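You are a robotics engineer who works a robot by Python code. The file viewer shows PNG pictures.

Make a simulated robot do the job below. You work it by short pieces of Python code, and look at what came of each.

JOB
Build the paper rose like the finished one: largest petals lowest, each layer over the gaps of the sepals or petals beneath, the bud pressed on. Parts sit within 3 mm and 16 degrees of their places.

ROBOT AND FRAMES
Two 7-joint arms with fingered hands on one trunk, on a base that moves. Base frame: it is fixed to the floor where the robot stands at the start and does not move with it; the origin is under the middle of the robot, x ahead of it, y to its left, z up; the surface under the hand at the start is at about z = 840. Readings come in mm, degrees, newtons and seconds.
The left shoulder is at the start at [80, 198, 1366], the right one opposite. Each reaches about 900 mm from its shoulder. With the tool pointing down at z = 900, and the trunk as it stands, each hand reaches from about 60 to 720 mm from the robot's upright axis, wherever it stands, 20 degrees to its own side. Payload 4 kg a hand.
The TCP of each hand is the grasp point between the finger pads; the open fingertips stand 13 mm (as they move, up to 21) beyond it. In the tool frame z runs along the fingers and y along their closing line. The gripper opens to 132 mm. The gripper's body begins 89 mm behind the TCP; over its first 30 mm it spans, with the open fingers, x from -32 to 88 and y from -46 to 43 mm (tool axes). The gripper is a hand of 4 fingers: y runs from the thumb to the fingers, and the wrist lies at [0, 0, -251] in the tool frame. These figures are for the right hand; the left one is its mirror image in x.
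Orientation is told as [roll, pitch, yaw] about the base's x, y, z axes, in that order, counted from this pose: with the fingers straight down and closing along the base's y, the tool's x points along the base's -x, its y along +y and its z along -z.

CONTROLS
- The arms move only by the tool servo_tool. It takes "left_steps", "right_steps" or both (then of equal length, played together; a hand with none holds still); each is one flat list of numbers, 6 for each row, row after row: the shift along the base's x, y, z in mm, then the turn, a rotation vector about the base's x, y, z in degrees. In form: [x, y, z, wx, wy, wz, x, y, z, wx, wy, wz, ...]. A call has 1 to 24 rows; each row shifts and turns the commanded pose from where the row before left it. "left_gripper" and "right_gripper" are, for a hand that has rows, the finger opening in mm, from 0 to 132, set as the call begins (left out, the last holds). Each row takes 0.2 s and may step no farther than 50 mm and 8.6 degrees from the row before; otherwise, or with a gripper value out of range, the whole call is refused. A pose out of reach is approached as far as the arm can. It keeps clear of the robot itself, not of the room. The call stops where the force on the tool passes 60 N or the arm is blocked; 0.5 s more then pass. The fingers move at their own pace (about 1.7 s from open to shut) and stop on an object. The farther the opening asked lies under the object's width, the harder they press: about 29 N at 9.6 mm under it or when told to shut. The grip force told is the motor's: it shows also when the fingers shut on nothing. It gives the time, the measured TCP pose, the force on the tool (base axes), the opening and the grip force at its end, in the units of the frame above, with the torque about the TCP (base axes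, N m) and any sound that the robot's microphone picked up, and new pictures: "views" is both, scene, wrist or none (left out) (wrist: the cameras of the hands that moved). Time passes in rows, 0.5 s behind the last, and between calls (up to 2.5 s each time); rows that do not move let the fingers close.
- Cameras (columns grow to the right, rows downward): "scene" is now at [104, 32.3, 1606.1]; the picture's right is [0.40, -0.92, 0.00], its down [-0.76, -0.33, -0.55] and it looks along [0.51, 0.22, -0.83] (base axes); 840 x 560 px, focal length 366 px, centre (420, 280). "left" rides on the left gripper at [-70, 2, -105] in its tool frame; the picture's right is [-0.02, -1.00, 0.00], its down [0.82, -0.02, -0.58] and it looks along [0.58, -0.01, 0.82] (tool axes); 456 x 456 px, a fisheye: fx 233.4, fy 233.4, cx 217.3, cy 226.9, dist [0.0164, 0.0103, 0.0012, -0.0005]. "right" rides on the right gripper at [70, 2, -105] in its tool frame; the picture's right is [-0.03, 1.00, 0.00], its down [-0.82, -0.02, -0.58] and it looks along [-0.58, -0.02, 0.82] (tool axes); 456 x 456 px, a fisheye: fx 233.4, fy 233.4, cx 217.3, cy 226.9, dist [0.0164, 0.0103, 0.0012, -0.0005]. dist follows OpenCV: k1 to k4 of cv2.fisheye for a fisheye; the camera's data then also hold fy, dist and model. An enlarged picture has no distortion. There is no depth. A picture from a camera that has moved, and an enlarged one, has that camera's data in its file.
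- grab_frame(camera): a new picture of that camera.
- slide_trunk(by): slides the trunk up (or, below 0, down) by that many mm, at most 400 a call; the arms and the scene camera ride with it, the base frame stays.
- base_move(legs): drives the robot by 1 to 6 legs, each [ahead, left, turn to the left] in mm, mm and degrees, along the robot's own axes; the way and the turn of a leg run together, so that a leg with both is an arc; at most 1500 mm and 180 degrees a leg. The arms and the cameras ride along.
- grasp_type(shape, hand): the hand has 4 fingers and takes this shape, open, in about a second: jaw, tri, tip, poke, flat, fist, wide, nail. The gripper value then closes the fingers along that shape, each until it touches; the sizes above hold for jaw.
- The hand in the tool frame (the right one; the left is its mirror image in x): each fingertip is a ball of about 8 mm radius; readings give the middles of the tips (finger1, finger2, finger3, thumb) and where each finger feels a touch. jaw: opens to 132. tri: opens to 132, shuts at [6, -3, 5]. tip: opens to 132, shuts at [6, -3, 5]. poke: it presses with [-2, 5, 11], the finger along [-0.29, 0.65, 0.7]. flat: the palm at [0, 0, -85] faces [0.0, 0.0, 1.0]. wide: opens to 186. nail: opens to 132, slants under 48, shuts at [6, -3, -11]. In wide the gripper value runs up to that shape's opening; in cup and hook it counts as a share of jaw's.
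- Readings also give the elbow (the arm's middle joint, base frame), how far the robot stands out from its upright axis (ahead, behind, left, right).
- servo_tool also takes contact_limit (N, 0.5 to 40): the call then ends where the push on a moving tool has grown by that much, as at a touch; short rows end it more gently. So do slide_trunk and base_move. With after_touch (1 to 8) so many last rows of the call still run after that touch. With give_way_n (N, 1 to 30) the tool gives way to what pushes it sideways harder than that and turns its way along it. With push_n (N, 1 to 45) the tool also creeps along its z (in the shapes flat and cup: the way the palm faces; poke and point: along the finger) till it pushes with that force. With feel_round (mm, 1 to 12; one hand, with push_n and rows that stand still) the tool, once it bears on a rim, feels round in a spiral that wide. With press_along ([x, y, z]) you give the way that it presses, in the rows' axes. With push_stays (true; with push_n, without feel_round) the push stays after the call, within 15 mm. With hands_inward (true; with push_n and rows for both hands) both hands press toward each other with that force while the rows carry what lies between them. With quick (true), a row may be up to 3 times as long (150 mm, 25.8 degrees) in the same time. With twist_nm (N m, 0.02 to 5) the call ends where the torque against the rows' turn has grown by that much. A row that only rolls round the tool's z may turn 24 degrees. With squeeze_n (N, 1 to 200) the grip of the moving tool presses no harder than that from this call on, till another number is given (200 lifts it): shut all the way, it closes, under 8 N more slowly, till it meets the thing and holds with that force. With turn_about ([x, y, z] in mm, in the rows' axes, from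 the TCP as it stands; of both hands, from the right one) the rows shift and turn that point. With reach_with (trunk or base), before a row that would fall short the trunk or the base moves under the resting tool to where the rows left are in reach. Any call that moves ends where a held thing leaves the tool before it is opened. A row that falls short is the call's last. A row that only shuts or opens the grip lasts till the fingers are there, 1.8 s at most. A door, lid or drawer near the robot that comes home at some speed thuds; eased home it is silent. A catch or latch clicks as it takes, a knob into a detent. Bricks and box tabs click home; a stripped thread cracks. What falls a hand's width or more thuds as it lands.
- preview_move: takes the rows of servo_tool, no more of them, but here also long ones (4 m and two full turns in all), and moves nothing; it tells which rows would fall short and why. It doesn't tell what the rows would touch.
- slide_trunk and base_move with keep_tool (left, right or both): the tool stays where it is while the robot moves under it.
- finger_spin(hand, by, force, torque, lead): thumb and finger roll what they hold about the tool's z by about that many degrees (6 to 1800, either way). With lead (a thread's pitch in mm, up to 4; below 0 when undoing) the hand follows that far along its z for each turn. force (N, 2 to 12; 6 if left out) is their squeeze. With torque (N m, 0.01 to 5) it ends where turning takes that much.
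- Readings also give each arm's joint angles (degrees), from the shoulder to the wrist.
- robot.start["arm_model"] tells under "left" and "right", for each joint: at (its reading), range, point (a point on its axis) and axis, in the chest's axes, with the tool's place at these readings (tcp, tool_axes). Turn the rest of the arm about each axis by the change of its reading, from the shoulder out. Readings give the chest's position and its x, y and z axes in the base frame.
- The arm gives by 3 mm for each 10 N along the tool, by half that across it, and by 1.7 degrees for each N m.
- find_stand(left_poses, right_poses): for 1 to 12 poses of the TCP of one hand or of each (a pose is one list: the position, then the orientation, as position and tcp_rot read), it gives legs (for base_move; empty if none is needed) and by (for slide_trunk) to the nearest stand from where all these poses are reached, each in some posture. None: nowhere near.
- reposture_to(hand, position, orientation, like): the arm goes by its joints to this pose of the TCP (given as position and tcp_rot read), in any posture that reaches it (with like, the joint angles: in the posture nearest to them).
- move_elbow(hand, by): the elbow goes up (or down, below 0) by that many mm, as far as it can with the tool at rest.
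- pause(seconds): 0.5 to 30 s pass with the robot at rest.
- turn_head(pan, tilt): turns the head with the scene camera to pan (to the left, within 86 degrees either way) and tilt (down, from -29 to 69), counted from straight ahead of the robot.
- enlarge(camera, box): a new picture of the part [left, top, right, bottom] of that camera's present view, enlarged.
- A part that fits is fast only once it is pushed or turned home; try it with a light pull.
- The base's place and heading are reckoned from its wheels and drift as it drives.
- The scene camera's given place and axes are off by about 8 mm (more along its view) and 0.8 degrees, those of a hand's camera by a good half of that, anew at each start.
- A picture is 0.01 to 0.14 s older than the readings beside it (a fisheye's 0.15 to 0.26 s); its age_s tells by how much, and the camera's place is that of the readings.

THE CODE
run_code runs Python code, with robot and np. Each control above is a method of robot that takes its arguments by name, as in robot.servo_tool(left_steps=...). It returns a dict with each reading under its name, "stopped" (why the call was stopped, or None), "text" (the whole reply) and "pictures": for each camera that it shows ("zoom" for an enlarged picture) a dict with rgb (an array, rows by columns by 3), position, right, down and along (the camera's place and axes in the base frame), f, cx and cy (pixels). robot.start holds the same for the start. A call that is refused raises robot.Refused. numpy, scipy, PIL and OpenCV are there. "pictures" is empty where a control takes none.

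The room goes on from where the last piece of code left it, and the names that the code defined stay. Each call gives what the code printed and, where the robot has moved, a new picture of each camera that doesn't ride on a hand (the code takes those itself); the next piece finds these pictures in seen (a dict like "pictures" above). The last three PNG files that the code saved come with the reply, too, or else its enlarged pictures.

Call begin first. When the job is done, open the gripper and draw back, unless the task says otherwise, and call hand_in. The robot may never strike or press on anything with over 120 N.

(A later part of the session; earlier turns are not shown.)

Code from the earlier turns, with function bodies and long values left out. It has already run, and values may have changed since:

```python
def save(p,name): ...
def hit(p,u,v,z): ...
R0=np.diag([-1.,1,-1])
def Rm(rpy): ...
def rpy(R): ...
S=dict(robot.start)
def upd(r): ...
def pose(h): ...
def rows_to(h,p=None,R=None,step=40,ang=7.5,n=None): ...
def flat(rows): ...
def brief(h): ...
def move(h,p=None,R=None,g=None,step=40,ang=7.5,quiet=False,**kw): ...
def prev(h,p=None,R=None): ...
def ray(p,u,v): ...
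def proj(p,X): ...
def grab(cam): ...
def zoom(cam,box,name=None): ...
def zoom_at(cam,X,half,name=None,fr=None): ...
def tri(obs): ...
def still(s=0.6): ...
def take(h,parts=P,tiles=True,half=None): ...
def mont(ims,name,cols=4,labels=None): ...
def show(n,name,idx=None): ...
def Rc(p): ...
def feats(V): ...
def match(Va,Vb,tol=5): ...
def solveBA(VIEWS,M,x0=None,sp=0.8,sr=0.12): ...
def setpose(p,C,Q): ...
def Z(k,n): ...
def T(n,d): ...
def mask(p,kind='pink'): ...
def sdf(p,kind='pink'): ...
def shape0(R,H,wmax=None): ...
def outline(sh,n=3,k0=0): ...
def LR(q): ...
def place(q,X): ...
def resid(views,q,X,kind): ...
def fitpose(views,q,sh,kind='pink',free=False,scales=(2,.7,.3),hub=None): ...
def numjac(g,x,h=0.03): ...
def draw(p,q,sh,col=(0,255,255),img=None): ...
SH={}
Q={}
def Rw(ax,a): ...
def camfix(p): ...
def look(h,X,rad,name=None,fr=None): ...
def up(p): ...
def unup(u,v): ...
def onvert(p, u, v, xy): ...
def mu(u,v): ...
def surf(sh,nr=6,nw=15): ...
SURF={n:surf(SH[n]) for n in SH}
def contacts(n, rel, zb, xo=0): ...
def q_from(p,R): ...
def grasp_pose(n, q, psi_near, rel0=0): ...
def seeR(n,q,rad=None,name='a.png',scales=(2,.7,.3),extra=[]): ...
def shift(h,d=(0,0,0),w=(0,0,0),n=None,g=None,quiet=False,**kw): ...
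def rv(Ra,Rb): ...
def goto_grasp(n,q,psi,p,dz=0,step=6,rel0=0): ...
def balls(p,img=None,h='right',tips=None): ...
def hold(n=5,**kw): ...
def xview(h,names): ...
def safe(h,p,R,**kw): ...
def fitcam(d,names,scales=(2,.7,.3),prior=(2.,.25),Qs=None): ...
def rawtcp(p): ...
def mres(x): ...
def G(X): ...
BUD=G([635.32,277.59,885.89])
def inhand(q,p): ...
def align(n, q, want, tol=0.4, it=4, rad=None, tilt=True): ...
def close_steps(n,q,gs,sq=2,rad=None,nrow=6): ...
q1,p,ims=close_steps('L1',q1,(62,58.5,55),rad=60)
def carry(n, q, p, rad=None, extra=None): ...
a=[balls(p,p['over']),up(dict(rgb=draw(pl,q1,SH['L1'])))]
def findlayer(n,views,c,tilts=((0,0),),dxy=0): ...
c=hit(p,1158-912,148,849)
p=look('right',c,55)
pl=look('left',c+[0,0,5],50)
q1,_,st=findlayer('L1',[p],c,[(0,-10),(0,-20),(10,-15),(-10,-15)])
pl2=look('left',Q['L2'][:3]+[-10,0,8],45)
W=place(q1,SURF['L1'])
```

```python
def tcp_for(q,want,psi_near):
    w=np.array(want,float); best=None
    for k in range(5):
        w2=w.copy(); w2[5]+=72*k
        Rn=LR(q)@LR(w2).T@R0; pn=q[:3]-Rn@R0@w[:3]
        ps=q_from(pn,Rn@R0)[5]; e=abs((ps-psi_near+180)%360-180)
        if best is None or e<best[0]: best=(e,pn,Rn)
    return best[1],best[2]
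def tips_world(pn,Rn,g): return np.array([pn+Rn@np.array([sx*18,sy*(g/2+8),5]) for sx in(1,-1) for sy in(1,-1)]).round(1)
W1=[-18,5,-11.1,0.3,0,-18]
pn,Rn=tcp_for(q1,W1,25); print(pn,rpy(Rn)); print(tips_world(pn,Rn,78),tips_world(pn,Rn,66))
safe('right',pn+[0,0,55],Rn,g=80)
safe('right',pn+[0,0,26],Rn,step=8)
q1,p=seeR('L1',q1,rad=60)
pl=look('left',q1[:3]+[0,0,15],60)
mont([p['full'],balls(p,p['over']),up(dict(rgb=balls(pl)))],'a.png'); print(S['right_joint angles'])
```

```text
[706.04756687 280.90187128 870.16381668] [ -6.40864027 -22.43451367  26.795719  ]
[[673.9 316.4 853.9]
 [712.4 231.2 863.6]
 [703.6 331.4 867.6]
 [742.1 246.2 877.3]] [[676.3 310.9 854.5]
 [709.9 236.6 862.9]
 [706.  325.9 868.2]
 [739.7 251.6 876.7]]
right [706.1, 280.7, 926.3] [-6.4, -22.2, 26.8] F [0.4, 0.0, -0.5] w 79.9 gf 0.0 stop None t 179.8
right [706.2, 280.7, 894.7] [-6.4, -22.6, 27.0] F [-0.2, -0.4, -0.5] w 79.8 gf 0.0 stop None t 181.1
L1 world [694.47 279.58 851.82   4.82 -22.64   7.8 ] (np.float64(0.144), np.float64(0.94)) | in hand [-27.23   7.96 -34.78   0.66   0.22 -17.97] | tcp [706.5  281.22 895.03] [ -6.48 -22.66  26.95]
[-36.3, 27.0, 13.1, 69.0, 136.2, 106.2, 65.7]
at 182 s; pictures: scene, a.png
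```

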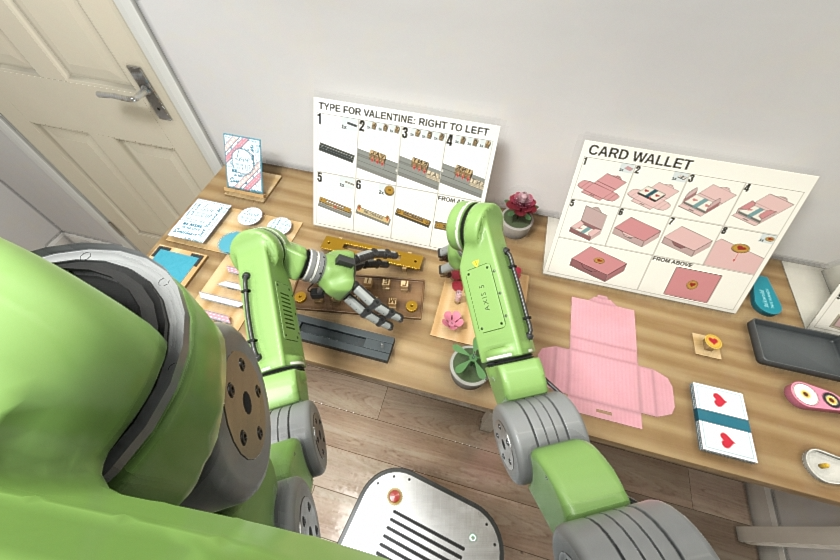

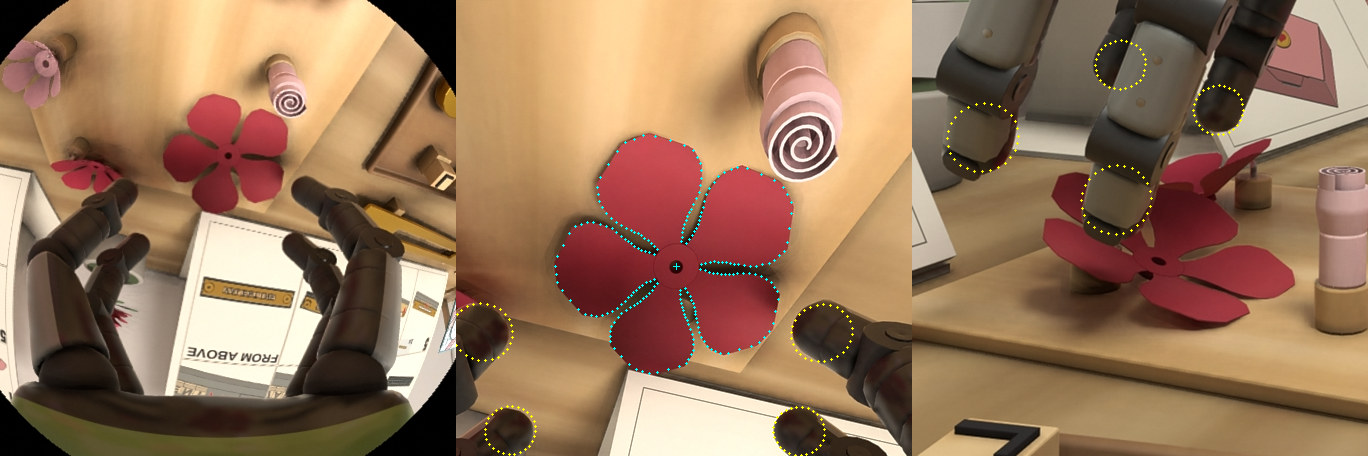

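```python
def step_to(q,p,want,psi,dz=0,step=4,**kw):
    pn,Rn=tcp_for(q,want,psi); pt,Rt=p['tcpm']; d=pn+[0,0,dz]-pt; w=rv(Rn,Rt); print('delta',d.round(2),w.round(2))
    return shift('right',d,w,n=max(2,int(np.ceil(np.linalg.norm(d)/step)),int(np.ceil(np.linalg.norm(w)/3))),**kw)
step_to(q1,p,W1,25,dz=7)
q1,p=seeR('L1',q1,rad=60)
step_to(q1,p,W1,25,dz=2.5,step=2)
q1,p=seeR('L1',q1,rad=60)
step_to(q1,p,W1,25,dz=0,step=0.6,contact_limit=1.5)
q1,p=seeR('L1',q1,rad=60); print(S['right_mean force'])
pl=look('left',q1[:3]+[0,0,5],50)
mont([p['full'],balls(p,p['over']),up(dict(rgb=balls(pl)))],'a.png')
```

```text
delta [  0.58   0.52 -18.64] [0.19 0.34 0.14]
right [706.5, 281.3, 877.2] [-6.1, -22.6, 26.7] F [0.2, -0.6, 0.0] w 79.8 gf 0.0 stop None t 183.1
L1 world [694.62 279.42 851.88   4.87 -22.38   7.86] (np.float64(0.151), np.float64(0.84)) | in hand [-20.91   5.35 -18.09   0.5    0.34 -17.72] | tcp [707.03 281.84 877.04] [ -6.06 -22.59  26.7 ]
delta [ 0.27 -0.25 -5.15] [-0.08  0.36  0.31]
right [706.3, 281.8, 872.7] [-6.0, -22.0, 27.2] F [1.0, -0.8, 0.3] w 79.8 gf 0.0 stop None t 185.0
L1 world [694.17 279.39 851.75   4.82 -22.34   7.87] (np.float64(0.152), np.float64(0.84)) | in hand [-18.54   4.55 -14.37   0.2   -0.17 -18.2 ] | tcp [705.93 282.02 872.37] [ -5.98 -21.98  27.18]
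delta [ 0.94 -0.45 -3.13] [ 0.07 -0.18 -0.21]
right [708.4, 281.4, 871.3] [-6.0, -22.0, 27.2] F [0.2, -0.3, 0.3] w 79.8 gf 0.1 stop stopped in row 4 (right hand): the force on the tool changed by as much as was asked; the commanded pose now lies on the row's line, as far along as the tool got t 187.0
L1 world [694.8  280.12 852.1    4.75 -22.31   7.82] (np.float64(0.19), np.float64(0.84)) | in hand [-19.52   5.43 -12.52   0.15  -0.08 -18.18] | tcp [708.44 282.49 871.49] [ -5.95 -22.02  27.13]
[-0.07, 0.08, 0.12]
at 188 s; pictures: scene, a.png
```

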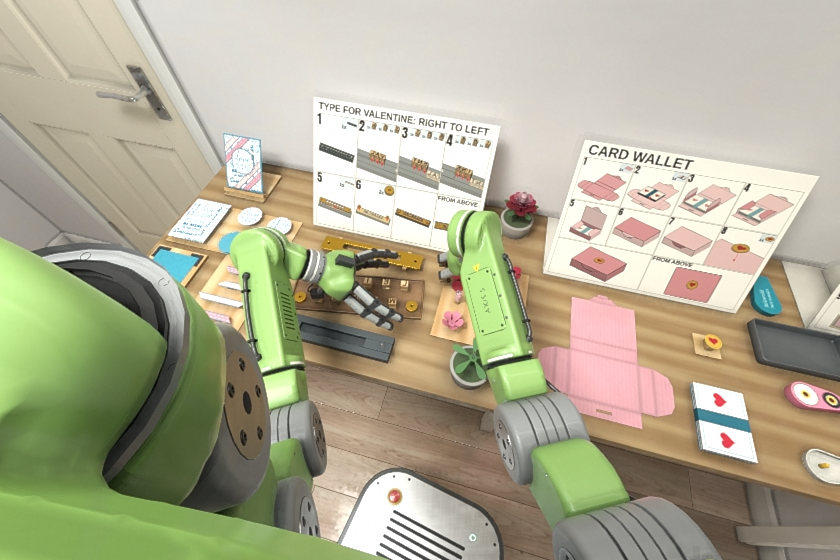

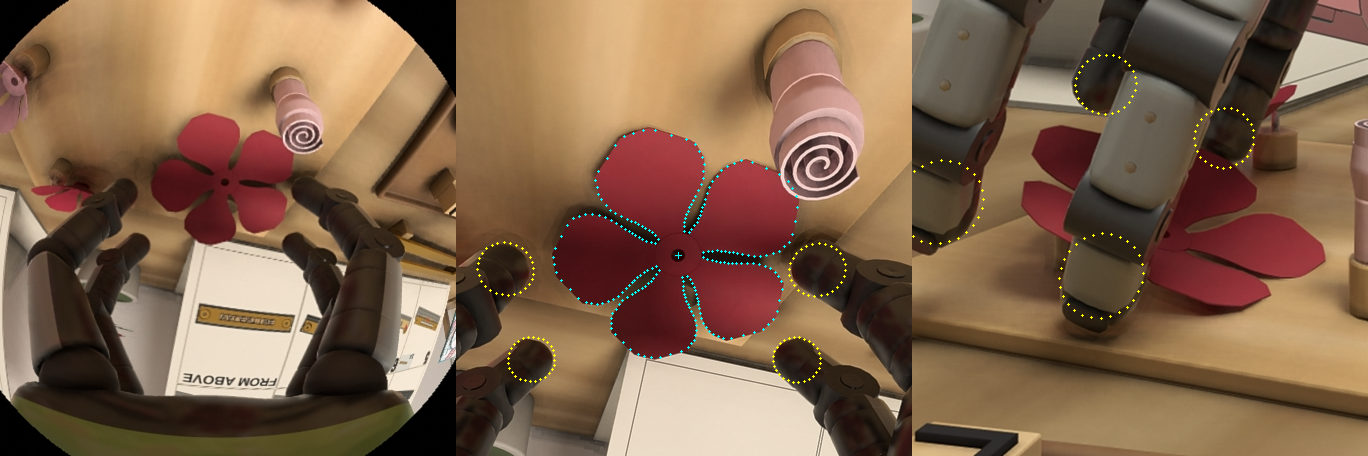

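```python
hold(4,right_gripper=73)
for i in range(3):
    q1,p=seeR('L1',q1,rad=60); print('F',S['right_mean force'],S['right_grip_width'])
    pn,Rn=tcp_for(q1,W1,25); pt,Rt=p['tcpm']; d=pn-pt; print(d.round(2))
    if S['right_mean force'][2]>1 or abs(d).max()<0.4: break
    d[2]=max(d[2],-1.0)
    shift('right',d,n=2)
q1,p=seeR('L1',q1,rad=60); print('F',S['right_mean force'])
pl=look('left',q1[:3]+[-10,15,3],35)
mont([p['full'],balls(p,p['over']),up(dict(rgb=balls(pl)))],'a.png')
```

```text
L1 world [694.87 279.71 852.09   4.88 -22.46   7.42] (np.float64(0.156), np.float64(0.9)) | in hand [-19.72   5.02 -12.51   0.21  -0.26 -18.6 ] | tcp [708.5  282.54 871.5 ] [ -5.96 -22.02  27.13]
F [-0.2, 0.2, -0.04] 72.1
[-0.94 -0.8  -1.89]
right [706.4, 281.1, 871.2] [-6.0, -22.0, 27.2] F [0.5, -1.0, 1.3] w 72.1 gf 0.2 stop None t 190.3
L1 world [694.29 278.89 851.49   4.77 -22.54   7.44] (np.float64(0.167), np.float64(0.88)) | in hand [-18.07   5.18 -12.73  -0.02  -0.28 -18.59] | tcp [706.55 280.85 870.49] [ -5.88 -22.02  27.17]
F [0.31, -0.03, 0.85] 72.1
[ 0.41  0.1  -1.47]
right [706.3, 281.6, 870.8] [-5.9, -22.0, 27.2] F [0.7, -0.7, 4.3] w 72.0 gf 0.0 stop None t 191.7
L1 world [694.66 279.14 851.58   4.59 -22.38   7.44] (np.float64(0.182), np.float64(0.84)) | in hand [-18.19   4.55 -12.7   -0.2   -0.06 -18.55] | tcp [706.78 281.71 870.54] [ -5.78 -22.03  27.15]
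F [-0.23, -1.0, 3.79] 72.1
[ 0.6  -0.46 -1.46]
L1 world [694.57 279.19 851.75   4.55 -22.61   7.37] (np.float64(0.163), np.float64(0.85)) | in hand [-18.24   4.81 -12.38  -0.26  -0.24 -18.6 ] | tcp [706.95 281.58 870.46] [ -5.85 -22.03  27.15]
F [-0.15, -1.41, 3.05]
at 193 s; pictures: scene, a.png
```

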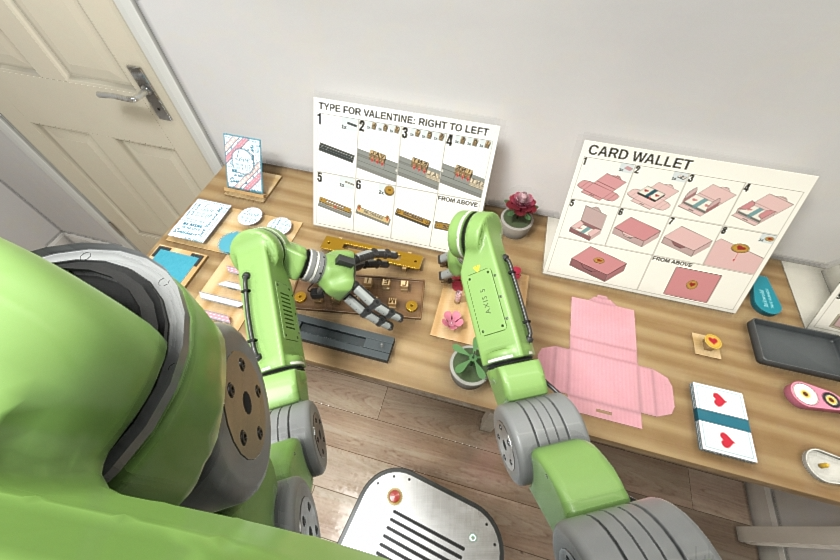

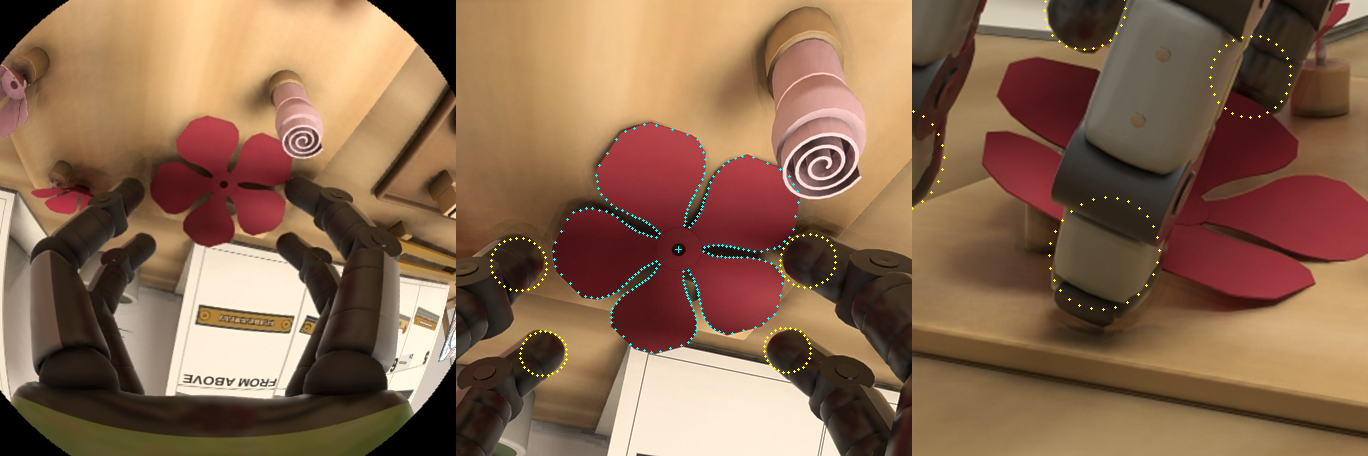

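```python
pt,Rt=p['tcpm']; fw=-Rt[:,0]
shift('right',[0,0,0],fw*1.2,n=2)
q1,p=seeR('L1',q1,rad=60); print('F',S['right_mean force'])
q1,p,ims=close_steps('L1',q1,(67,55),rad=60,sq=2,nrow=8)
for i in range(2):
    still(2); q1,p=seeR('L1',q1,rad=60); print(S['t'],S['right_grip_width'],S['right_grip_force'],S['right_mean force'],S.get('right_touch'))
pl=look('left',q1[:3]+[0,0,3],50)
mont(ims+[balls(p,p['over']),up(pl)],'a.png')
```

```text
right [706.2, 281.6, 870.9] [-4.5, -22.2, 26.9] F [-0.3, -1.4, 1.6] w 72.8 gf 0.0 stop None t 193.8
L1 world [694.97 278.42 851.49   4.8  -22.25   7.51] (np.float64(0.161), np.float64(0.87)) | in hand [-17.97   4.26 -12.08  -1.12  -0.02 -18.27] | tcp [707.17 280.91 869.71] [ -4.52 -22.06  26.88]
F [0.42, -0.52, 2.08]
g 67 66.8 0.0 [-0.23, 0.27, 1.22] [[18.0, 41.2, 5.0], [-17.8, 41.2, 4.8], [-17.8, -40.6, 4.6], [18.3, -40.8, 5.7]] [[23.4, 41.8, 13.2], None, None, None]
L1 world [693.61 276.85 850.88   2.38 -22.1    5.32] (np.float64(0.183), np.float64(0.88)) | in hand [-19.87   3.69 -11.7   -3.08   1.15 -20.03] | tcp [707.26 280.71 869.43] [ -4.62 -22.07  26.9 ]
g 55 54.7 0.1 [-0.04, 0.23, 0.54] [[17.6, 34.9, 5.2], [-17.7, 34.8, 5.3], [-18.2, -34.8, 4.9], [18.2, -35.3, 4.8]] [[23.1, 36.5, 15.2], None, None, None]
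L1 world [688.41 272.12 851.21 -10.48 -16.02  -5.2 ] (np.float64(0.133), np.float64(0.86)) | in hand [-26.19   1.54  -9.24 -12.08  11.85 -28.41] | tcp [707.28 280.82 869.71] [ -4.63 -22.09  26.91]
L1 world [687.23 271.21 849.45  -6.13 -15.68  -7.25] (np.float64(0.139), np.float64(0.85)) | in hand [-28.21   1.3  -10.29  -7.98  10.48 -31.31] | tcp [707.28 280.87 869.66] [ -4.63 -22.09  26.9 ]
201.7 54.8 0.0 [-0.13, 0.11, -0.04] [[22.5, 35.3, 14.5], None, None, None]
L1 world [687.31 271.22 849.44  -6.45 -15.9   -7.35] (np.float64(0.149), np.float64(0.88)) | in hand [-28.15   1.27 -10.33  -8.36  10.41 -31.33] | tcp [707.28 280.86 869.66] [ -4.63 -22.09  26.9 ]
204.3 54.8 0.1 [0.01, 0.18, 0.22] [[22.4, 34.7, 14.2], None, None, None]
at 204 s; pictures: scene, a.png
```

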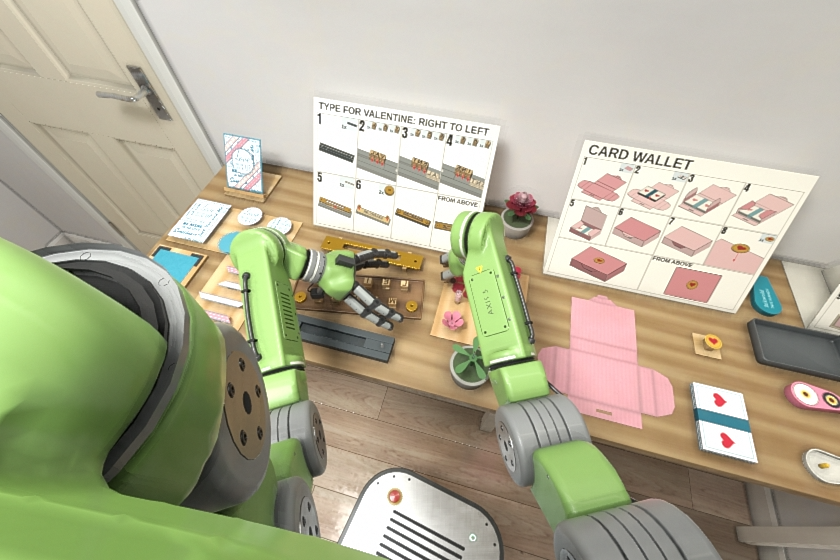

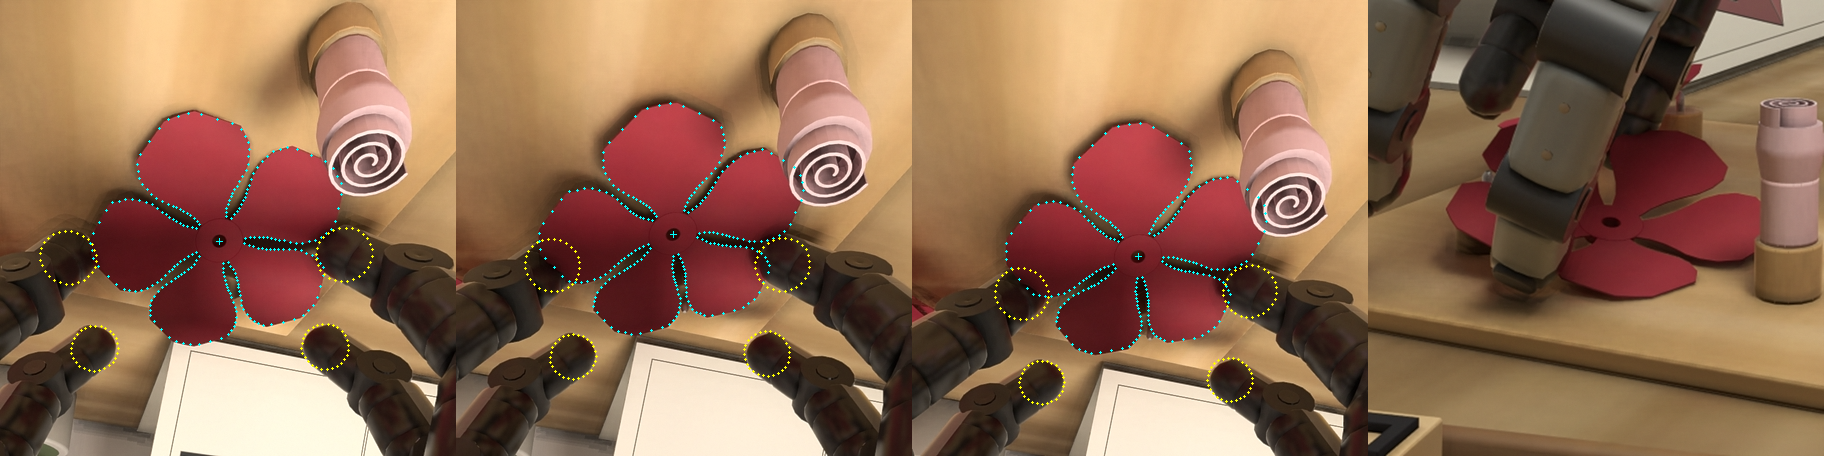

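```python
shift('right',[0,0,1],n=1)
hold(6,right_gripper=80)
shift('right',[0,0,45],n=5)
move('right',[700,262,935],Rm([0,0,0]))
q1,p=seeR('L1',q1,rad=55)
a=[p['over']]
pl=look('left',q1[:3]+[0,0,3],50); a.append(up(pl))
move('right',[660,240,960],Rm([0,0,-60]))
upd(robot.grasp_type(shape='nail',hand='right'))
for g in (76,70,66,62,58,54,50,44):
    r=hold(3,right_gripper=g); ft=np.array(r['right_fingertips']); print(g,r['right_grip_width'],abs(ft[:,1]).mean().round(1),ft[:,2].mean().round(1))
    if g in(70,62,54,44):
        still(); pl=look('left',pose('right')[0],75); a.append(up(dict(rgb=balls(pl))))
mont(a,'a.png',cols=3)
```

```text
right [708.1, 280.1, 870.2] [-4.7, -22.1, 26.9] F [0.1, 0.5, 0.3] w 54.8 gf 0.0 stop None t 204.8
right [707.2, 280.3, 916.1] [-4.6, -22.2, 26.9] F [0.5, -0.1, 0.4] w 78.8 gf 0.1 stop None t 208.0
right [699.6, 262.3, 935.2] [-0.3, 0.3, 0.1] F [-0.5, -1.1, -0.3] w 78.8 gf 0.0 stop None t 209.4
L1 world [687.36 271.9  848.97   2.3  -11.16  -4.34] (np.float64(0.109), np.float64(1.0)) | in hand [-12.3    9.67 -86.12   2.61 -11.28  -4.44] | tcp [699.85 262.73 935.12] [-0.32  0.12  0.07]
right [660.9, 238.1, 959.5] [0.3, -0.4, -60.3] F [0.0, -0.7, -0.6] w 78.8 gf 0.0 stop None t 212.1
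76 76.4 45.8 6.0
70 69.7 42.9 3.9
66 70.1 40.0 4.0
62 62.0 38.7 -1.1
58 60.1 36.4 -2.6
54 55.1 34.1 -6.2
50 51.1 31.8 -8.4
44 43.0 29.8 -10.8
at 227 s; pictures: scene, a.png
```

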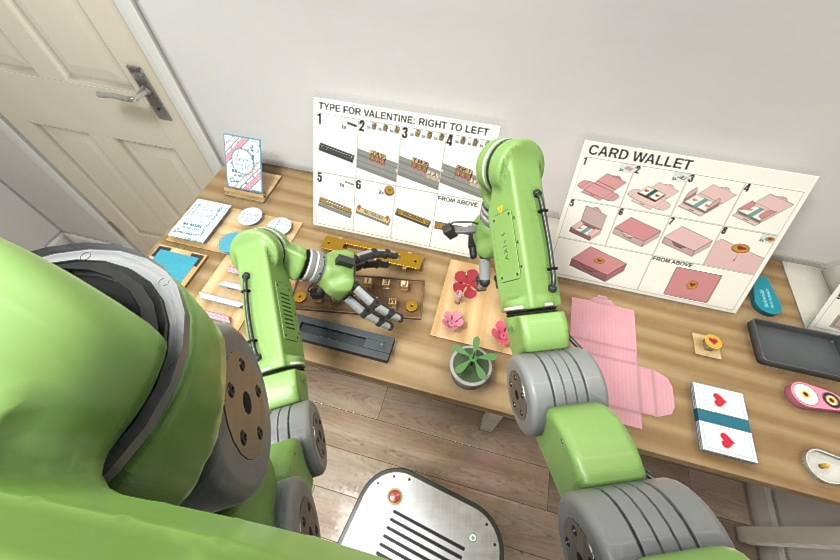

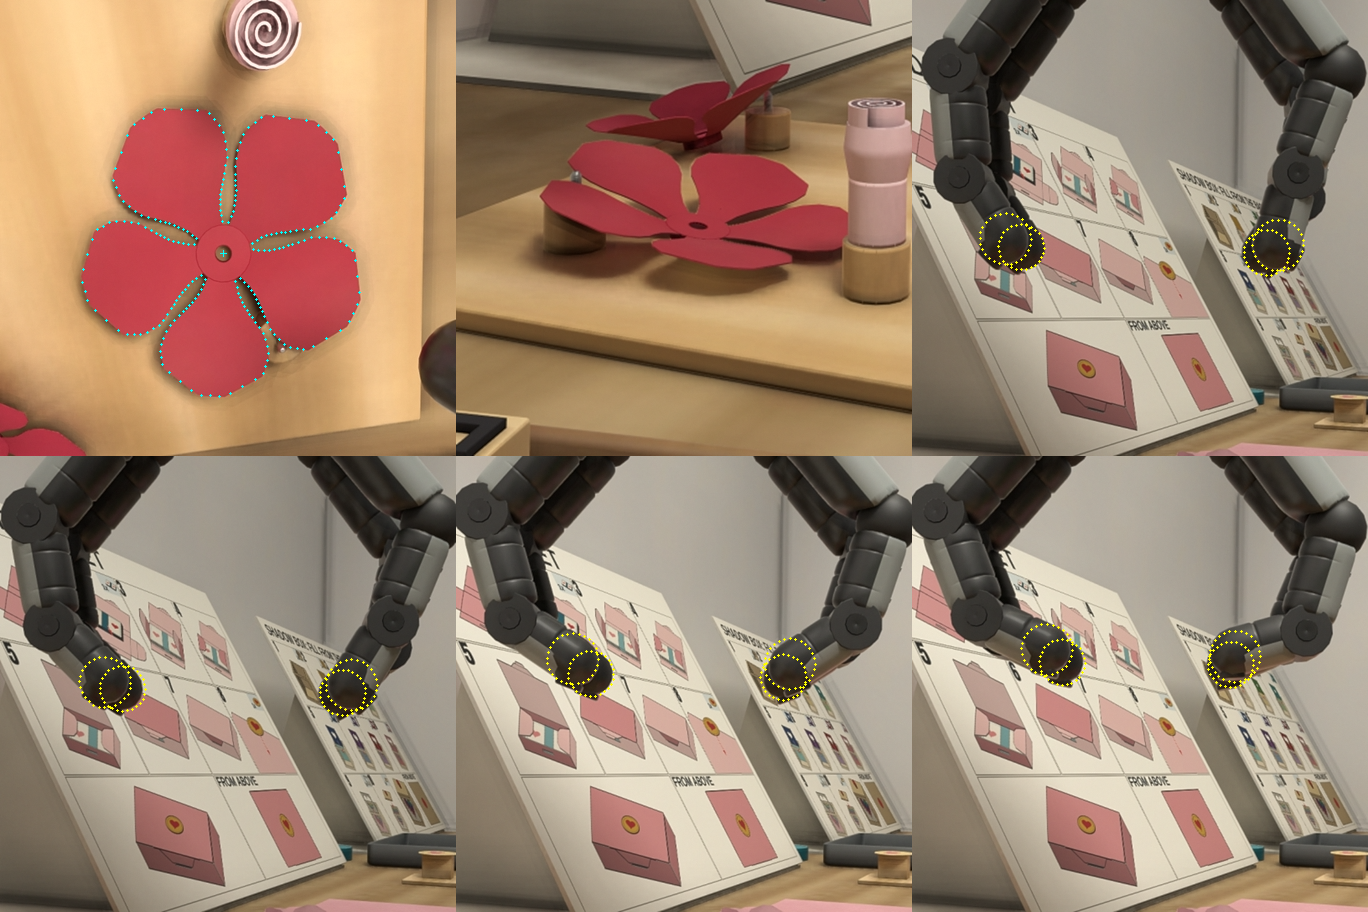

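```python
upd(robot.grasp_type(shape='jaw',hand='right'))
from scipy.spatial import cKDTree
Q['L1']=q1.copy()
PEG=dict(L1=G([709.7,288.1,861])[:2],L2=None,L3=Q['L3'][:2].copy(),L4=Q['L4'][:2].copy(),L5=G([661.86,169.82,863.45])[:2],bud=BUD[:2])
pg=T('L2',{0:(211,238),1:(660,233),2:(1130,226),3:(1576,219),5:(668,693)}); print(pg)
PEG['L2']=pg[0][:2]
def cyl(xy,r,z0,z1):
    th=np.linspace(0,2*np.pi,24,endpoint=False)
    return np.array([[xy[0]+r*np.cos(t),xy[1]+r*np.sin(t),z] for z in np.linspace(z0,z1,max(2,int((z1-z0)/2))) for t in th])
ON=['L1','L2','L3','L4','L5','bud']
def obstacles(skip=()):
    O={}
    for n,xy in PEG.items(): O['peg'+n]=np.vstack([cyl(xy,7,843.6,855.2),cyl(xy,1.5,855,861)])
    for n in ON:
        if n in skip: continue
        O[n]=cyl(BUD[:2],7,855,884) if n=='bud' else place(Q[n],SURF[n][::3])
    return {k:cKDTree(v) for k,v in O.items()}
def finger_pts(pn,Rn,g):
    L=[];y=g/2+8
    for sx in(1,-1):
        for sy in(1,-1):
            a=np.array([sx*18,sy*y,5.]); b=a+[0,sy*18.5,-20]; c=b+[0,sy*(3+max(0,70-g)*0.3),-36]
            for t in np.linspace(0,1,6): L.append([*(a+(b-a)*t),8+2.5*t])
            for t in np.linspace(0.2,1,5): L.append([*(b+(c-b)*t),11])
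            L.append([sx*18,sy*(y+1),13,4.5])
    L=np.array(L); return pn+L[:,:3]@Rn.T,L[:,3]
def clear(pn,Rn,g,O):
    X,r=finger_pts(pn,Rn,g); d={k:(t.query(X)[0]-r).min() for k,t in O.items()}; k=min(d,key=d.get); return round(float(d[k]),1),k
O=obstacles(['L1']); res=[]
for x in range(655,696,4):
    for y in range(230,272,4):
        q=np.array([x,y,847.3,0,0,-4.3]); W=place(q,SURF['L1'][::7])
        dl=min(t.query(W)[0].min() for t in O.values())
        if dl<1.5: continue
        for k in range(10):
            ps=-4.3+18+36*k-72
            if not -70<ps<130: continue
            sgn=1 if k%2==0 else -1
            Rn=Rm([0,0,ps]); pn=np.array([x,y,859.6])+Rn@np.array([0,3.15*sgn,0])
            c=clear(pn,Rn,70,O); res.append((c[0],c[1],x,y,round(ps,1),round(dl,1),round(np.hypot(x-q1[0],y-q1[1]))))
for r_ in sorted([r_ for r_ in res if r_[0]>3],key=lambda r_:r_[-1])[:20]: print(r_)
print(sorted(res,reverse=True)[:5])
```

```text
(array([733.38, 182.26, 855.95]), array([0.5 , 0.07, 0.61, 0.44, 0.11]))
(7.5, 'L2', 675, 266, 13.7, np.float64(1.8), 14)
(4.7, 'L5', 675, 262, 13.7, np.float64(1.6), 16)
(3.1, 'L3', 655, 238, -58.3, np.float64(4.7), 47)
(3.1, 'L3', 655, 238, 121.7, np.float64(4.7), 47)
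[(7.5, 'L2', 675, 266, 13.7, np.float64(1.8), 14), (4.7, 'L5', 675, 262, 13.7, np.float64(1.6), 16), (3.1, 'L3', 655, 238, 121.7, np.float64(4.7), 47), (3.1, 'L3', 655, 238, -58.3, np.float64(4.7), 47), (2.9, 'pegL1', 667, 230, 121.7, np.float64(14.2), 47)]
at 228 s; pictures: scene
```

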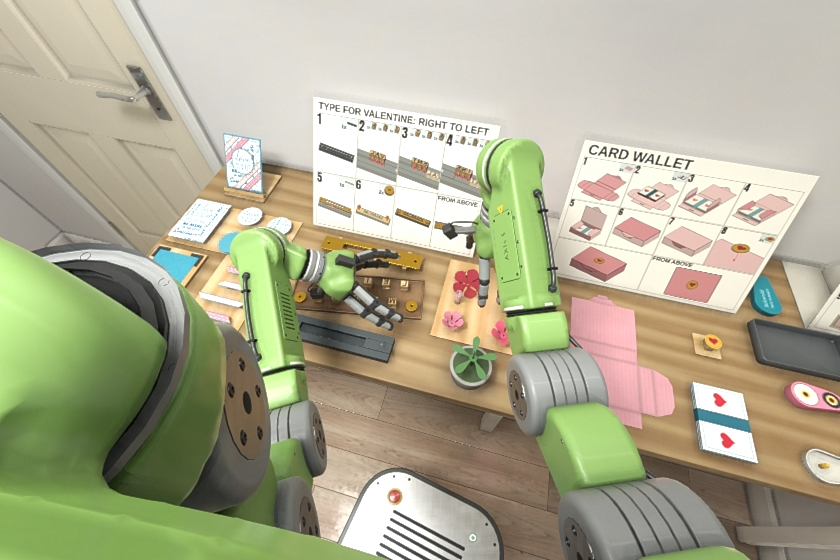

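```python
ang=np.radians(31.7); u=np.array([np.cos(ang),np.sin(ang),0]); v=np.array([-u[1],u[0],0])
print('peg rel',(np.append(PEG['L1'],0)-q1[:3]*[1,1,0])@np.c_[u,v])
Rn=Rm([0,0,-58.3]); g=100
def ppush(s,z): return np.array([q1[0],q1[1],z+5])+u*(44-58-s)+v*1.3
O=obstacles(['L1'])
for s,z in [(0,861),(4,859.5),(10,857.3),(16.5,855.5)]: print(s,ppush(s,z).round(1),clear(ppush(s,z),Rn,g,O),tips_world(ppush(s,z),Rn,g).tolist())
safe('right',ppush(-2,920),Rn,g=g)
safe('right',ppush(-2,885),Rn,step=8)
q1,p=seeR('L1',q1,rad=70)
pl=look('left',q1[:3]+[15,10,15],60)
mont([p['full'],balls(p,p['over']),up(dict(rgb=balls(pl)))],'a.png'); print(S['right_joint angles'])
```

```text
peg rel [27.45523637  2.35046398]
0 [674.8 265.6 866. ] (8.3, 'L4') [[714.7, 311.4, 861.0], [616.0, 250.5, 861.0], [733.6, 280.8, 861.0], [634.9, 219.9, 861.0]]
4 [671.4 263.5 864.5] (6.8, 'pegL1') [[711.3, 309.3, 859.5], [612.6, 248.4, 859.5], [730.2, 278.7, 859.5], [631.5, 217.8, 859.5]]
10 [666.3 260.4 862.3] (3.4, 'pegL1') [[706.1, 306.2, 857.3], [607.5, 245.2, 857.3], [725.1, 275.6, 857.3], [626.4, 214.6, 857.3]]
16.5 [660.7 257.  860.5] (2.0, 'pegL1') [[700.6, 302.8, 855.5], [601.9, 241.8, 855.5], [719.5, 272.1, 855.5], [620.8, 211.2, 855.5]]
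right [674.5, 268.1, 925.9] [0.3, 0.5, -58.2] F [0.0, 0.9, 0.6] w 106.5 gf 2.5 stop None t 228.7
right [677.6, 269.5, 889.6] [-0.4, -0.1, -58.3] F [-0.2, 0.0, -0.1] w 100.7 gf 0.1 stop None t 230.2
L1 world [687.57 272.03 848.63   2.67 -11.23  -4.35] (np.float64(0.115), np.float64(1.0)) | in hand [  3.11  10.71 -40.66  11.34  -3.54  53.87] | tcp [677.02 269.25 889.35] [ -0.38  -0.11 -58.24]
[-32.7, 45.7, 1.2, 55.7, 133.5, 129.0, 134.8]
at 231 s; pictures: scene, a.png
```

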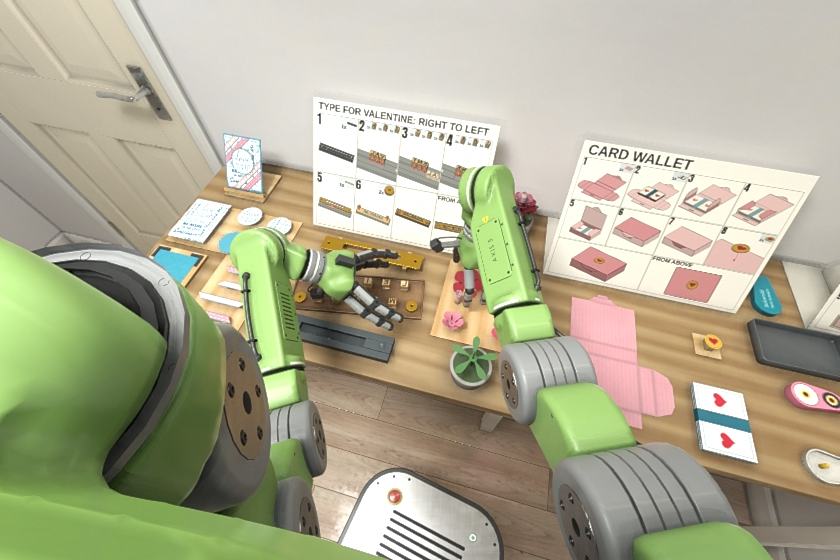

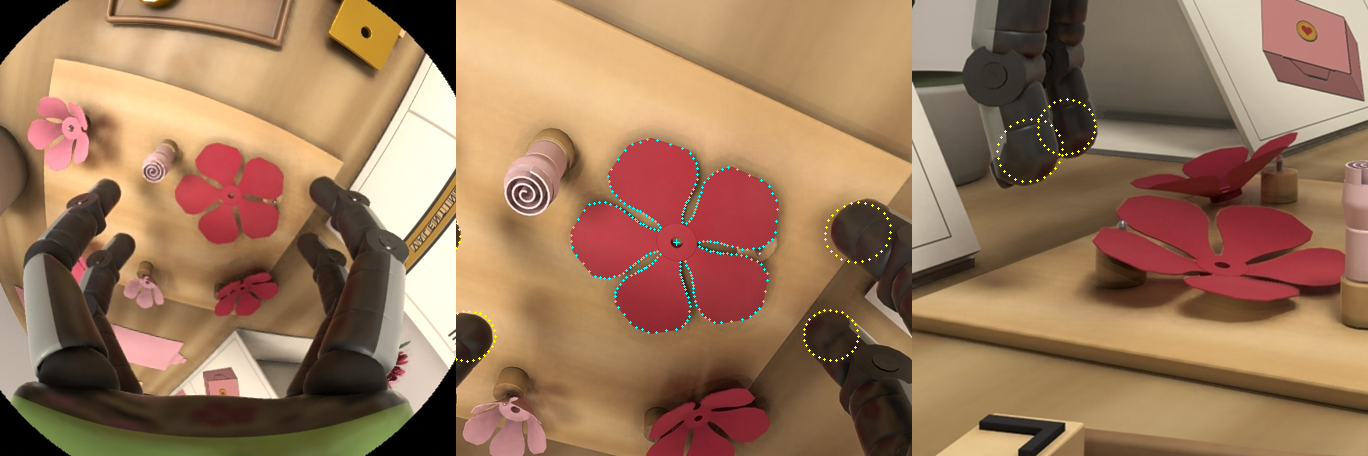

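```python
q0=q1.copy()
def ppush(s,z): return np.array([q0[0],q0[1],z+5])+u*(44-58-s)+v*1.5
def goto(p,pn,Rn=None,step=3,**kw):
    pt,Rt=p['tcpm']; d=np.array(pn)-pt; w=rv(Rn,Rt) if Rn is not None else np.zeros(3)
    return shift('right',d,w,n=max(2,int(np.ceil(np.linalg.norm(d)/step)),int(np.ceil(np.linalg.norm(w)/3))),**kw)
ims=[]
for s,z in [(-0.5,861),(6,859),(11,857.2)]:
    goto(p,ppush(s,z),Rn,step=3 if s<0 else 1.2)
    q1,p=seeR('L1',q1,rad=70,scales=(4,2,.7,.3)); print(S['right_mean force']); ims.append(balls(p,p['over']))
pl=look('left',q1[:3]+[15,10,10],60)
mont(ims+[up(dict(rgb=balls(pl)))],'a.png')
```

```text
right [674.9, 262.6, 867.5] [-0.1, -0.2, -58.3] F [-0.7, 0.6, -0.2] w 100.7 gf 0.0 stop None t 232.7
L1 world [687.57 271.42 849.68   2.65 -11.32  -4.34] (np.float64(0.106), np.float64(1.0)) | in hand [  0.39  14.21 -18.65  10.95  -3.54  53.93] | tcp [675.23 264.31 868.31] [  0.07  -0.17 -58.28]
[-0.1, -0.02, -0.09]
right [671.3, 262.9, 864.1] [0.0, -0.1, -58.3] F [0.2, -0.1, 1.2] w 100.7 gf 0.1 stop None t 234.9
L1 world [687.99 272.59 849.93   2.85 -11.28  -4.35] (np.float64(0.119), np.float64(0.99)) | in hand [  0.62  19.26 -13.74  11.    -3.32  53.96] | tcp [671.23 263.03 863.63] [  0.09  -0.18 -58.33]
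[0.11, -0.11, 0.18]
right [665.1, 259.7, 860.7] [-0.3, 0.5, -58.3] F [0.8, -0.9, -0.9] w 100.7 gf 0.1 stop None t 237.1
L1 world [686.38 269.79 848.65  13.16 -11.02 -10.51] (np.float64(0.117), np.float64(0.97)) | in hand [  3.14  24.02 -11.59  16.62   4.99  47.93] | tcp [664.39 259.82 860.4 ] [ -0.34   0.45 -58.36]
[0.58, -0.22, -0.45]
at 238 s; pictures: scene, a.png
```

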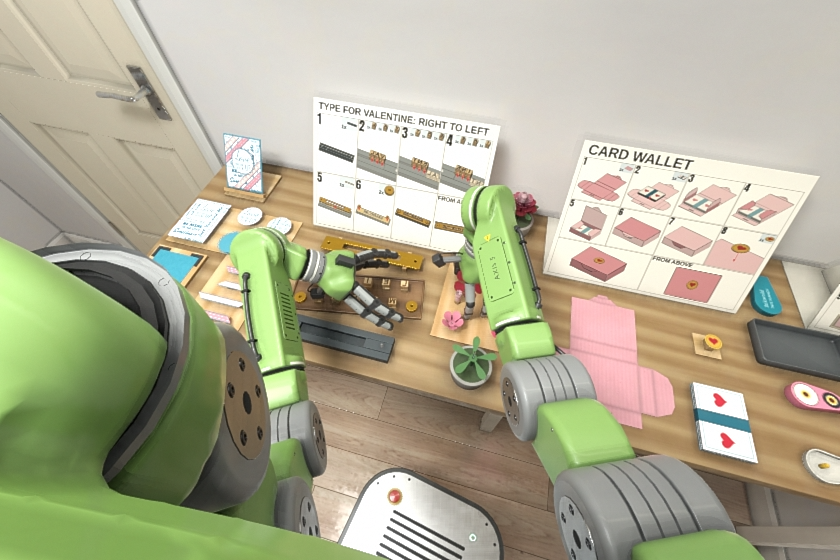

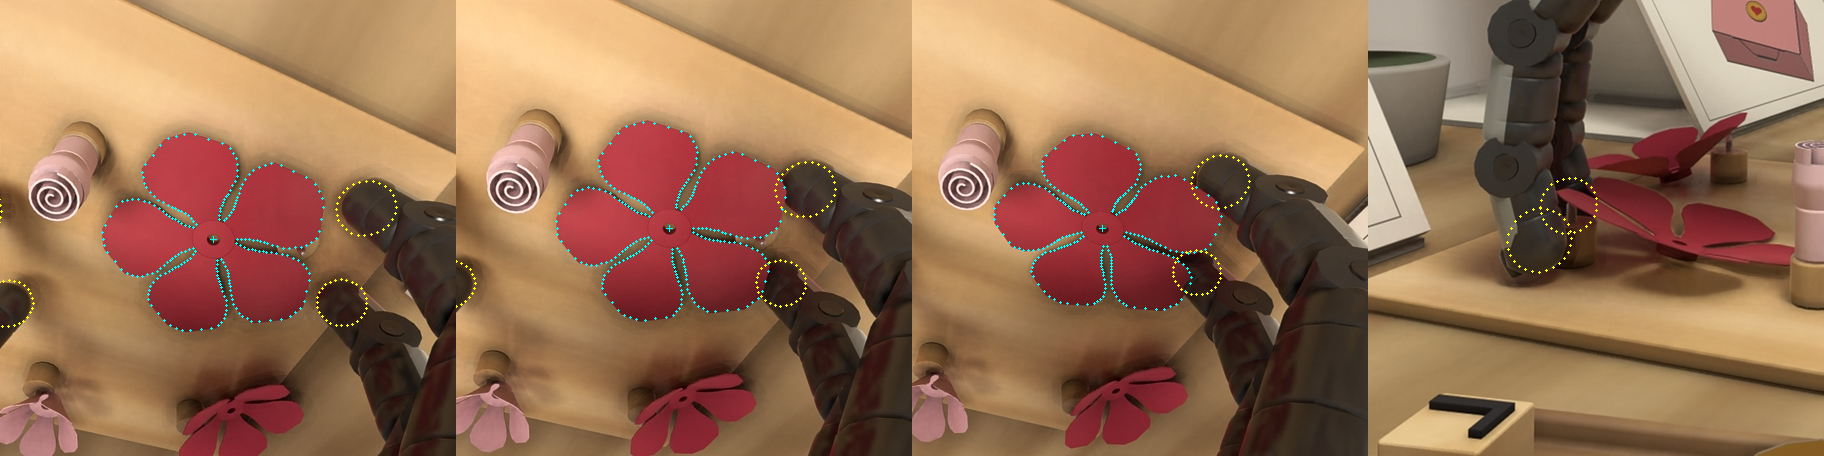

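```python
ST=[('S1 none',[0.73,-0.88,-9.86,-0.3,-0.14,-17.79],41,41,42),('S2 +y',[0.66,-0.87,-9.61,3.23,0.61,-18.19],39.3,38.5,43),('S3 +y',[0.6,-0.78,-9.21,7.29,1.3,-18.97],36.8,37,44),('S4 +y',[0.55,-0.68,-8.94,9.79,1.89,-19.09],35,34.8,45),
('S5 none',[0.19,-3.3,-8.54,0,0,-18.25],39.4,39,43),('S6 both',[-0.09,-2.68,-7.67,1.56,-1.53,-17.65],37,37,44),('S7 both',[0.55,-2.26,-5.17,2.27,-3.77,-17.54],34.2,34.5,45),
('T1',[-0.2,-4.09,-14.4,4.53,1.35,-18.54],35,33.7,45),('P2 none',[0.62,19.26,-13.74,11,-3.32,53.96],58.3,58.3,30),('P3',[3.14,24.02,-11.59,16.62,4.99,47.93],58.3,58.3,30),
('N1 none',[-17.97,4.26,-12.08,-1.12,-0.02,-18.27],44.2,44.2,40),('N2',[-19.87,3.69,-11.7,-3.08,1.15,-20.03],41.2,40.7,42),('N3',[-26.19,1.54,-9.24,-12.08,11.85,-28.41],34.9,35,45)]
S1=surf(SH['L1'],nr=12,nw=41)
for nm,ih,yp,ym,sl in ST:
    ih=np.array(ih); out=[]
    for sy,y in((1,yp),(-1,ym)):
        for sx in(1,-1):
            a=np.array([sx*18,sy*y,-5.]); ax=np.array([0,sy*np.sin(np.radians(sl)),np.cos(np.radians(sl))])
            al=LR(ih).T@(a-ih[:3]); axl=LR(ih).T@ax
            t=np.clip((S1-al)@axl,0,27); D=np.linalg.norm(S1-al-t[:,None]*axl,axis=1); k=D.argmin()
            if D[k]>10: continue
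            c=al+t[k]*axl; th=np.degrees(np.arctan2(S1[k,1],S1[k,0])); Rz=Rw('z',-72*np.round(th/72)); cc=Rz@c; ss=Rz@S1[k]
            out.append(f"{'+' if sy>0 else '-'}y{sx:+d}: d={D[k]:.1f} t={t[k]:.1f} c=({cc[0]:.1f},{abs(cc[1]):.1f},{cc[2]:.1f}) s=({ss[0]:.1f},{abs(ss[1]):.1f},{ss[2]:.1f})")
    print(nm); [print('    ',o) for o in out]
print(SH['L1'].round(1))
```

```text
S1 none
     +y+1: d=8.9 t=0.0 c=(44.1,10.5,5.0) s=(36.9,5.4,6.6)
     +y-1: d=9.0 t=0.0 c=(44.8,9.6,5.1) s=(37.5,4.6,6.7)
     -y+1: d=9.3 t=0.0 c=(40.2,17.1,4.6) s=(32.4,12.2,6.0)
S2 +y
     +y+1: d=8.4 t=0.0 c=(42.8,9.9,2.5) s=(36.4,6.3,6.5)
     +y-1: d=8.6 t=0.0 c=(43.7,8.5,2.1) s=(37.5,4.6,6.7)
     -y+1: d=7.0 t=0.0 c=(37.2,17.4,6.9) s=(31.3,13.9,5.9)
     -y-1: d=7.7 t=0.0 c=(37.4,18.6,6.5) s=(31.3,13.9,5.9)
S3 +y
     +y+1: d=8.4 t=0.3 c=(40.9,9.0,-0.0) s=(36.4,6.3,6.5)
     +y-1: d=8.8 t=1.3 c=(42.5,7.0,-0.2) s=(37.5,4.6,6.7)
     -y+1: d=6.3 t=0.0 c=(35.1,17.8,9.2) s=(31.3,13.9,5.9)
     -y-1: d=6.6 t=0.0 c=(35.7,18.1,8.3) s=(31.3,13.9,5.9)
S4 +y
     +y+1: d=8.4 t=2.2 c=(40.5,8.9,-0.4) s=(36.4,6.3,6.5)
     +y-1: d=9.2 t=3.5 c=(42.3,6.8,-0.8) s=(37.5,4.6,6.7)
     -y+1: d=6.0 t=0.0 c=(32.6,17.8,10.3) s=(31.3,13.9,5.9)
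     -y-1: d=5.7 t=0.0 c=(33.4,18.1,9.1) s=(31.3,13.9,5.9)
S5 none
     -y+1: d=6.4 t=0.0 c=(35.6,18.0,3.5) s=(31.3,13.9,5.9)
     -y-1: d=6.5 t=0.0 c=(35.8,18.0,3.5) s=(31.3,13.9,5.9)
S6 both
     +y+1: d=8.6 t=0.0 c=(42.9,8.4,1.1) s=(36.9,5.4,6.6)
     +y-1: d=8.2 t=0.0 c=(42.6,9.2,2.1) s=(36.9,5.4,6.6)
     -y+1: d=5.8 t=0.0 c=(34.4,18.0,3.1) s=(31.3,13.9,5.9)
     -y-1: d=5.3 t=0.0 c=(34.1,18.0,4.1) s=(31.3,13.9,5.9)
S7 both
     +y+1: d=8.8 t=3.7 c=(42.1,8.5,0.1) s=(36.9,5.4,6.6)
     +y-1: d=7.3 t=2.0 c=(41.5,7.7,1.3) s=(36.9,5.4,6.6)
     -y+1: d=5.7 t=3.2 c=(34.6,17.3,2.7) s=(31.3,13.9,5.9)
     -y-1: d=5.4 t=2.1 c=(33.4,18.6,4.2) s=(31.3,13.9,5.9)
T1
     +y+1: d=6.8 t=0.0 c=(42.6,9.2,6.7) s=(36.9,5.4,6.6)
     +y-1: d=6.6 t=0.0 c=(42.8,8.4,5.9) s=(37.5,4.6,6.7)
     -y+1: d=7.6 t=0.0 c=(28.6,18.2,12.1) s=(28.6,14.6,5.5)
     -y-1: d=6.6 t=0.0 c=(29.0,17.8,11.3) s=(29.1,14.5,5.5)
P2 none
     +y+1: d=9.4 t=0.4 c=(42.9,9.3,0.4) s=(36.9,5.4,6.6)
     +y-1: d=8.4 t=0.0 c=(43.2,8.7,2.2) s=(36.9,5.4,6.6)
P3
     +y+1: d=8.0 t=3.7 c=(37.6,14.5,0.3) s=(33.0,11.4,6.1)
N1 none
     +y-1: d=9.5 t=0.0 c=(32.3,23.2,7.9) s=(30.4,14.2,5.7)
N2
     +y-1: d=7.8 t=0.0 c=(30.3,21.5,8.7) s=(29.1,14.5,5.5)
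     -y-1: d=6.9 t=0.0 c=(44.6,3.3,4.3) s=(38.1,2.8,6.8)
N3
     +y-1: d=8.2 t=0.0 c=(26.4,18.4,12.7) s=(26.8,15.1,5.2)
     -y-1: d=8.2 t=2.2 c=(36.6,14.5,-0.7) s=(32.4,12.2,6.0)
[[ 6.4  3.9 -0.2]
 [10.6  5.4  0.9]
 [13.7  7.6  1.9]
 [16.3  9.9  2.8]
 [20.4 13.5  4. ]
 [25.9 15.3  5.1]
 [31.3 13.9  5.9]
 [38.   3.7  6.8]]
at 238 s; pictures: none, as the robot has not moved
```

```python
ims=[]
for s,z in [(16.5,856.5),(21,856.5)]:
    goto(p,ppush(s,z),Rn,step=1.2)
    q1,p=seeR('L1',q1,rad=70,scales=(4,2,.7,.3)); print(S['right_mean force']); ims.append(balls(p,p['over']))
pl=look('left',q1[:3]+[15,10,10],60)
mont(ims+[up(dict(rgb=balls(pl)))],'a.png')
```

```text
right [661.0, 255.8, 861.9] [0.0, -0.2, -58.4] F [0.5, -0.5, 0.2] w 100.7 gf 0.1 stop None t 238.9
L1 world [684.01 266.51 849.59  13.55 -11.68 -13.66] (np.float64(0.132), np.float64(0.97)) | in hand [  2.75  24.21 -12.52  16.91   5.7   44.6 ] | tcp [661.9  256.18 862.03] [  0.14  -0.32 -58.32]
[-0.26, -0.06, 0.1]
right [655.8, 254.7, 862.0] [0.3, 0.3, -58.3] F [0.1, -0.5, 0.0] w 100.7 gf 0.0 stop None t 241.0
L1 world [680.5  263.88 849.06  12.25 -12.35 -16.97] (np.float64(0.135), np.float64(0.98)) | in hand [  4.63  24.68 -12.94  16.65   3.71  41.37] | tcp [657.04 254.79 861.89] [  0.3    0.22 -58.31]
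[0.46, -0.01, -0.19]
at 242 s; pictures: scene, a.png
```

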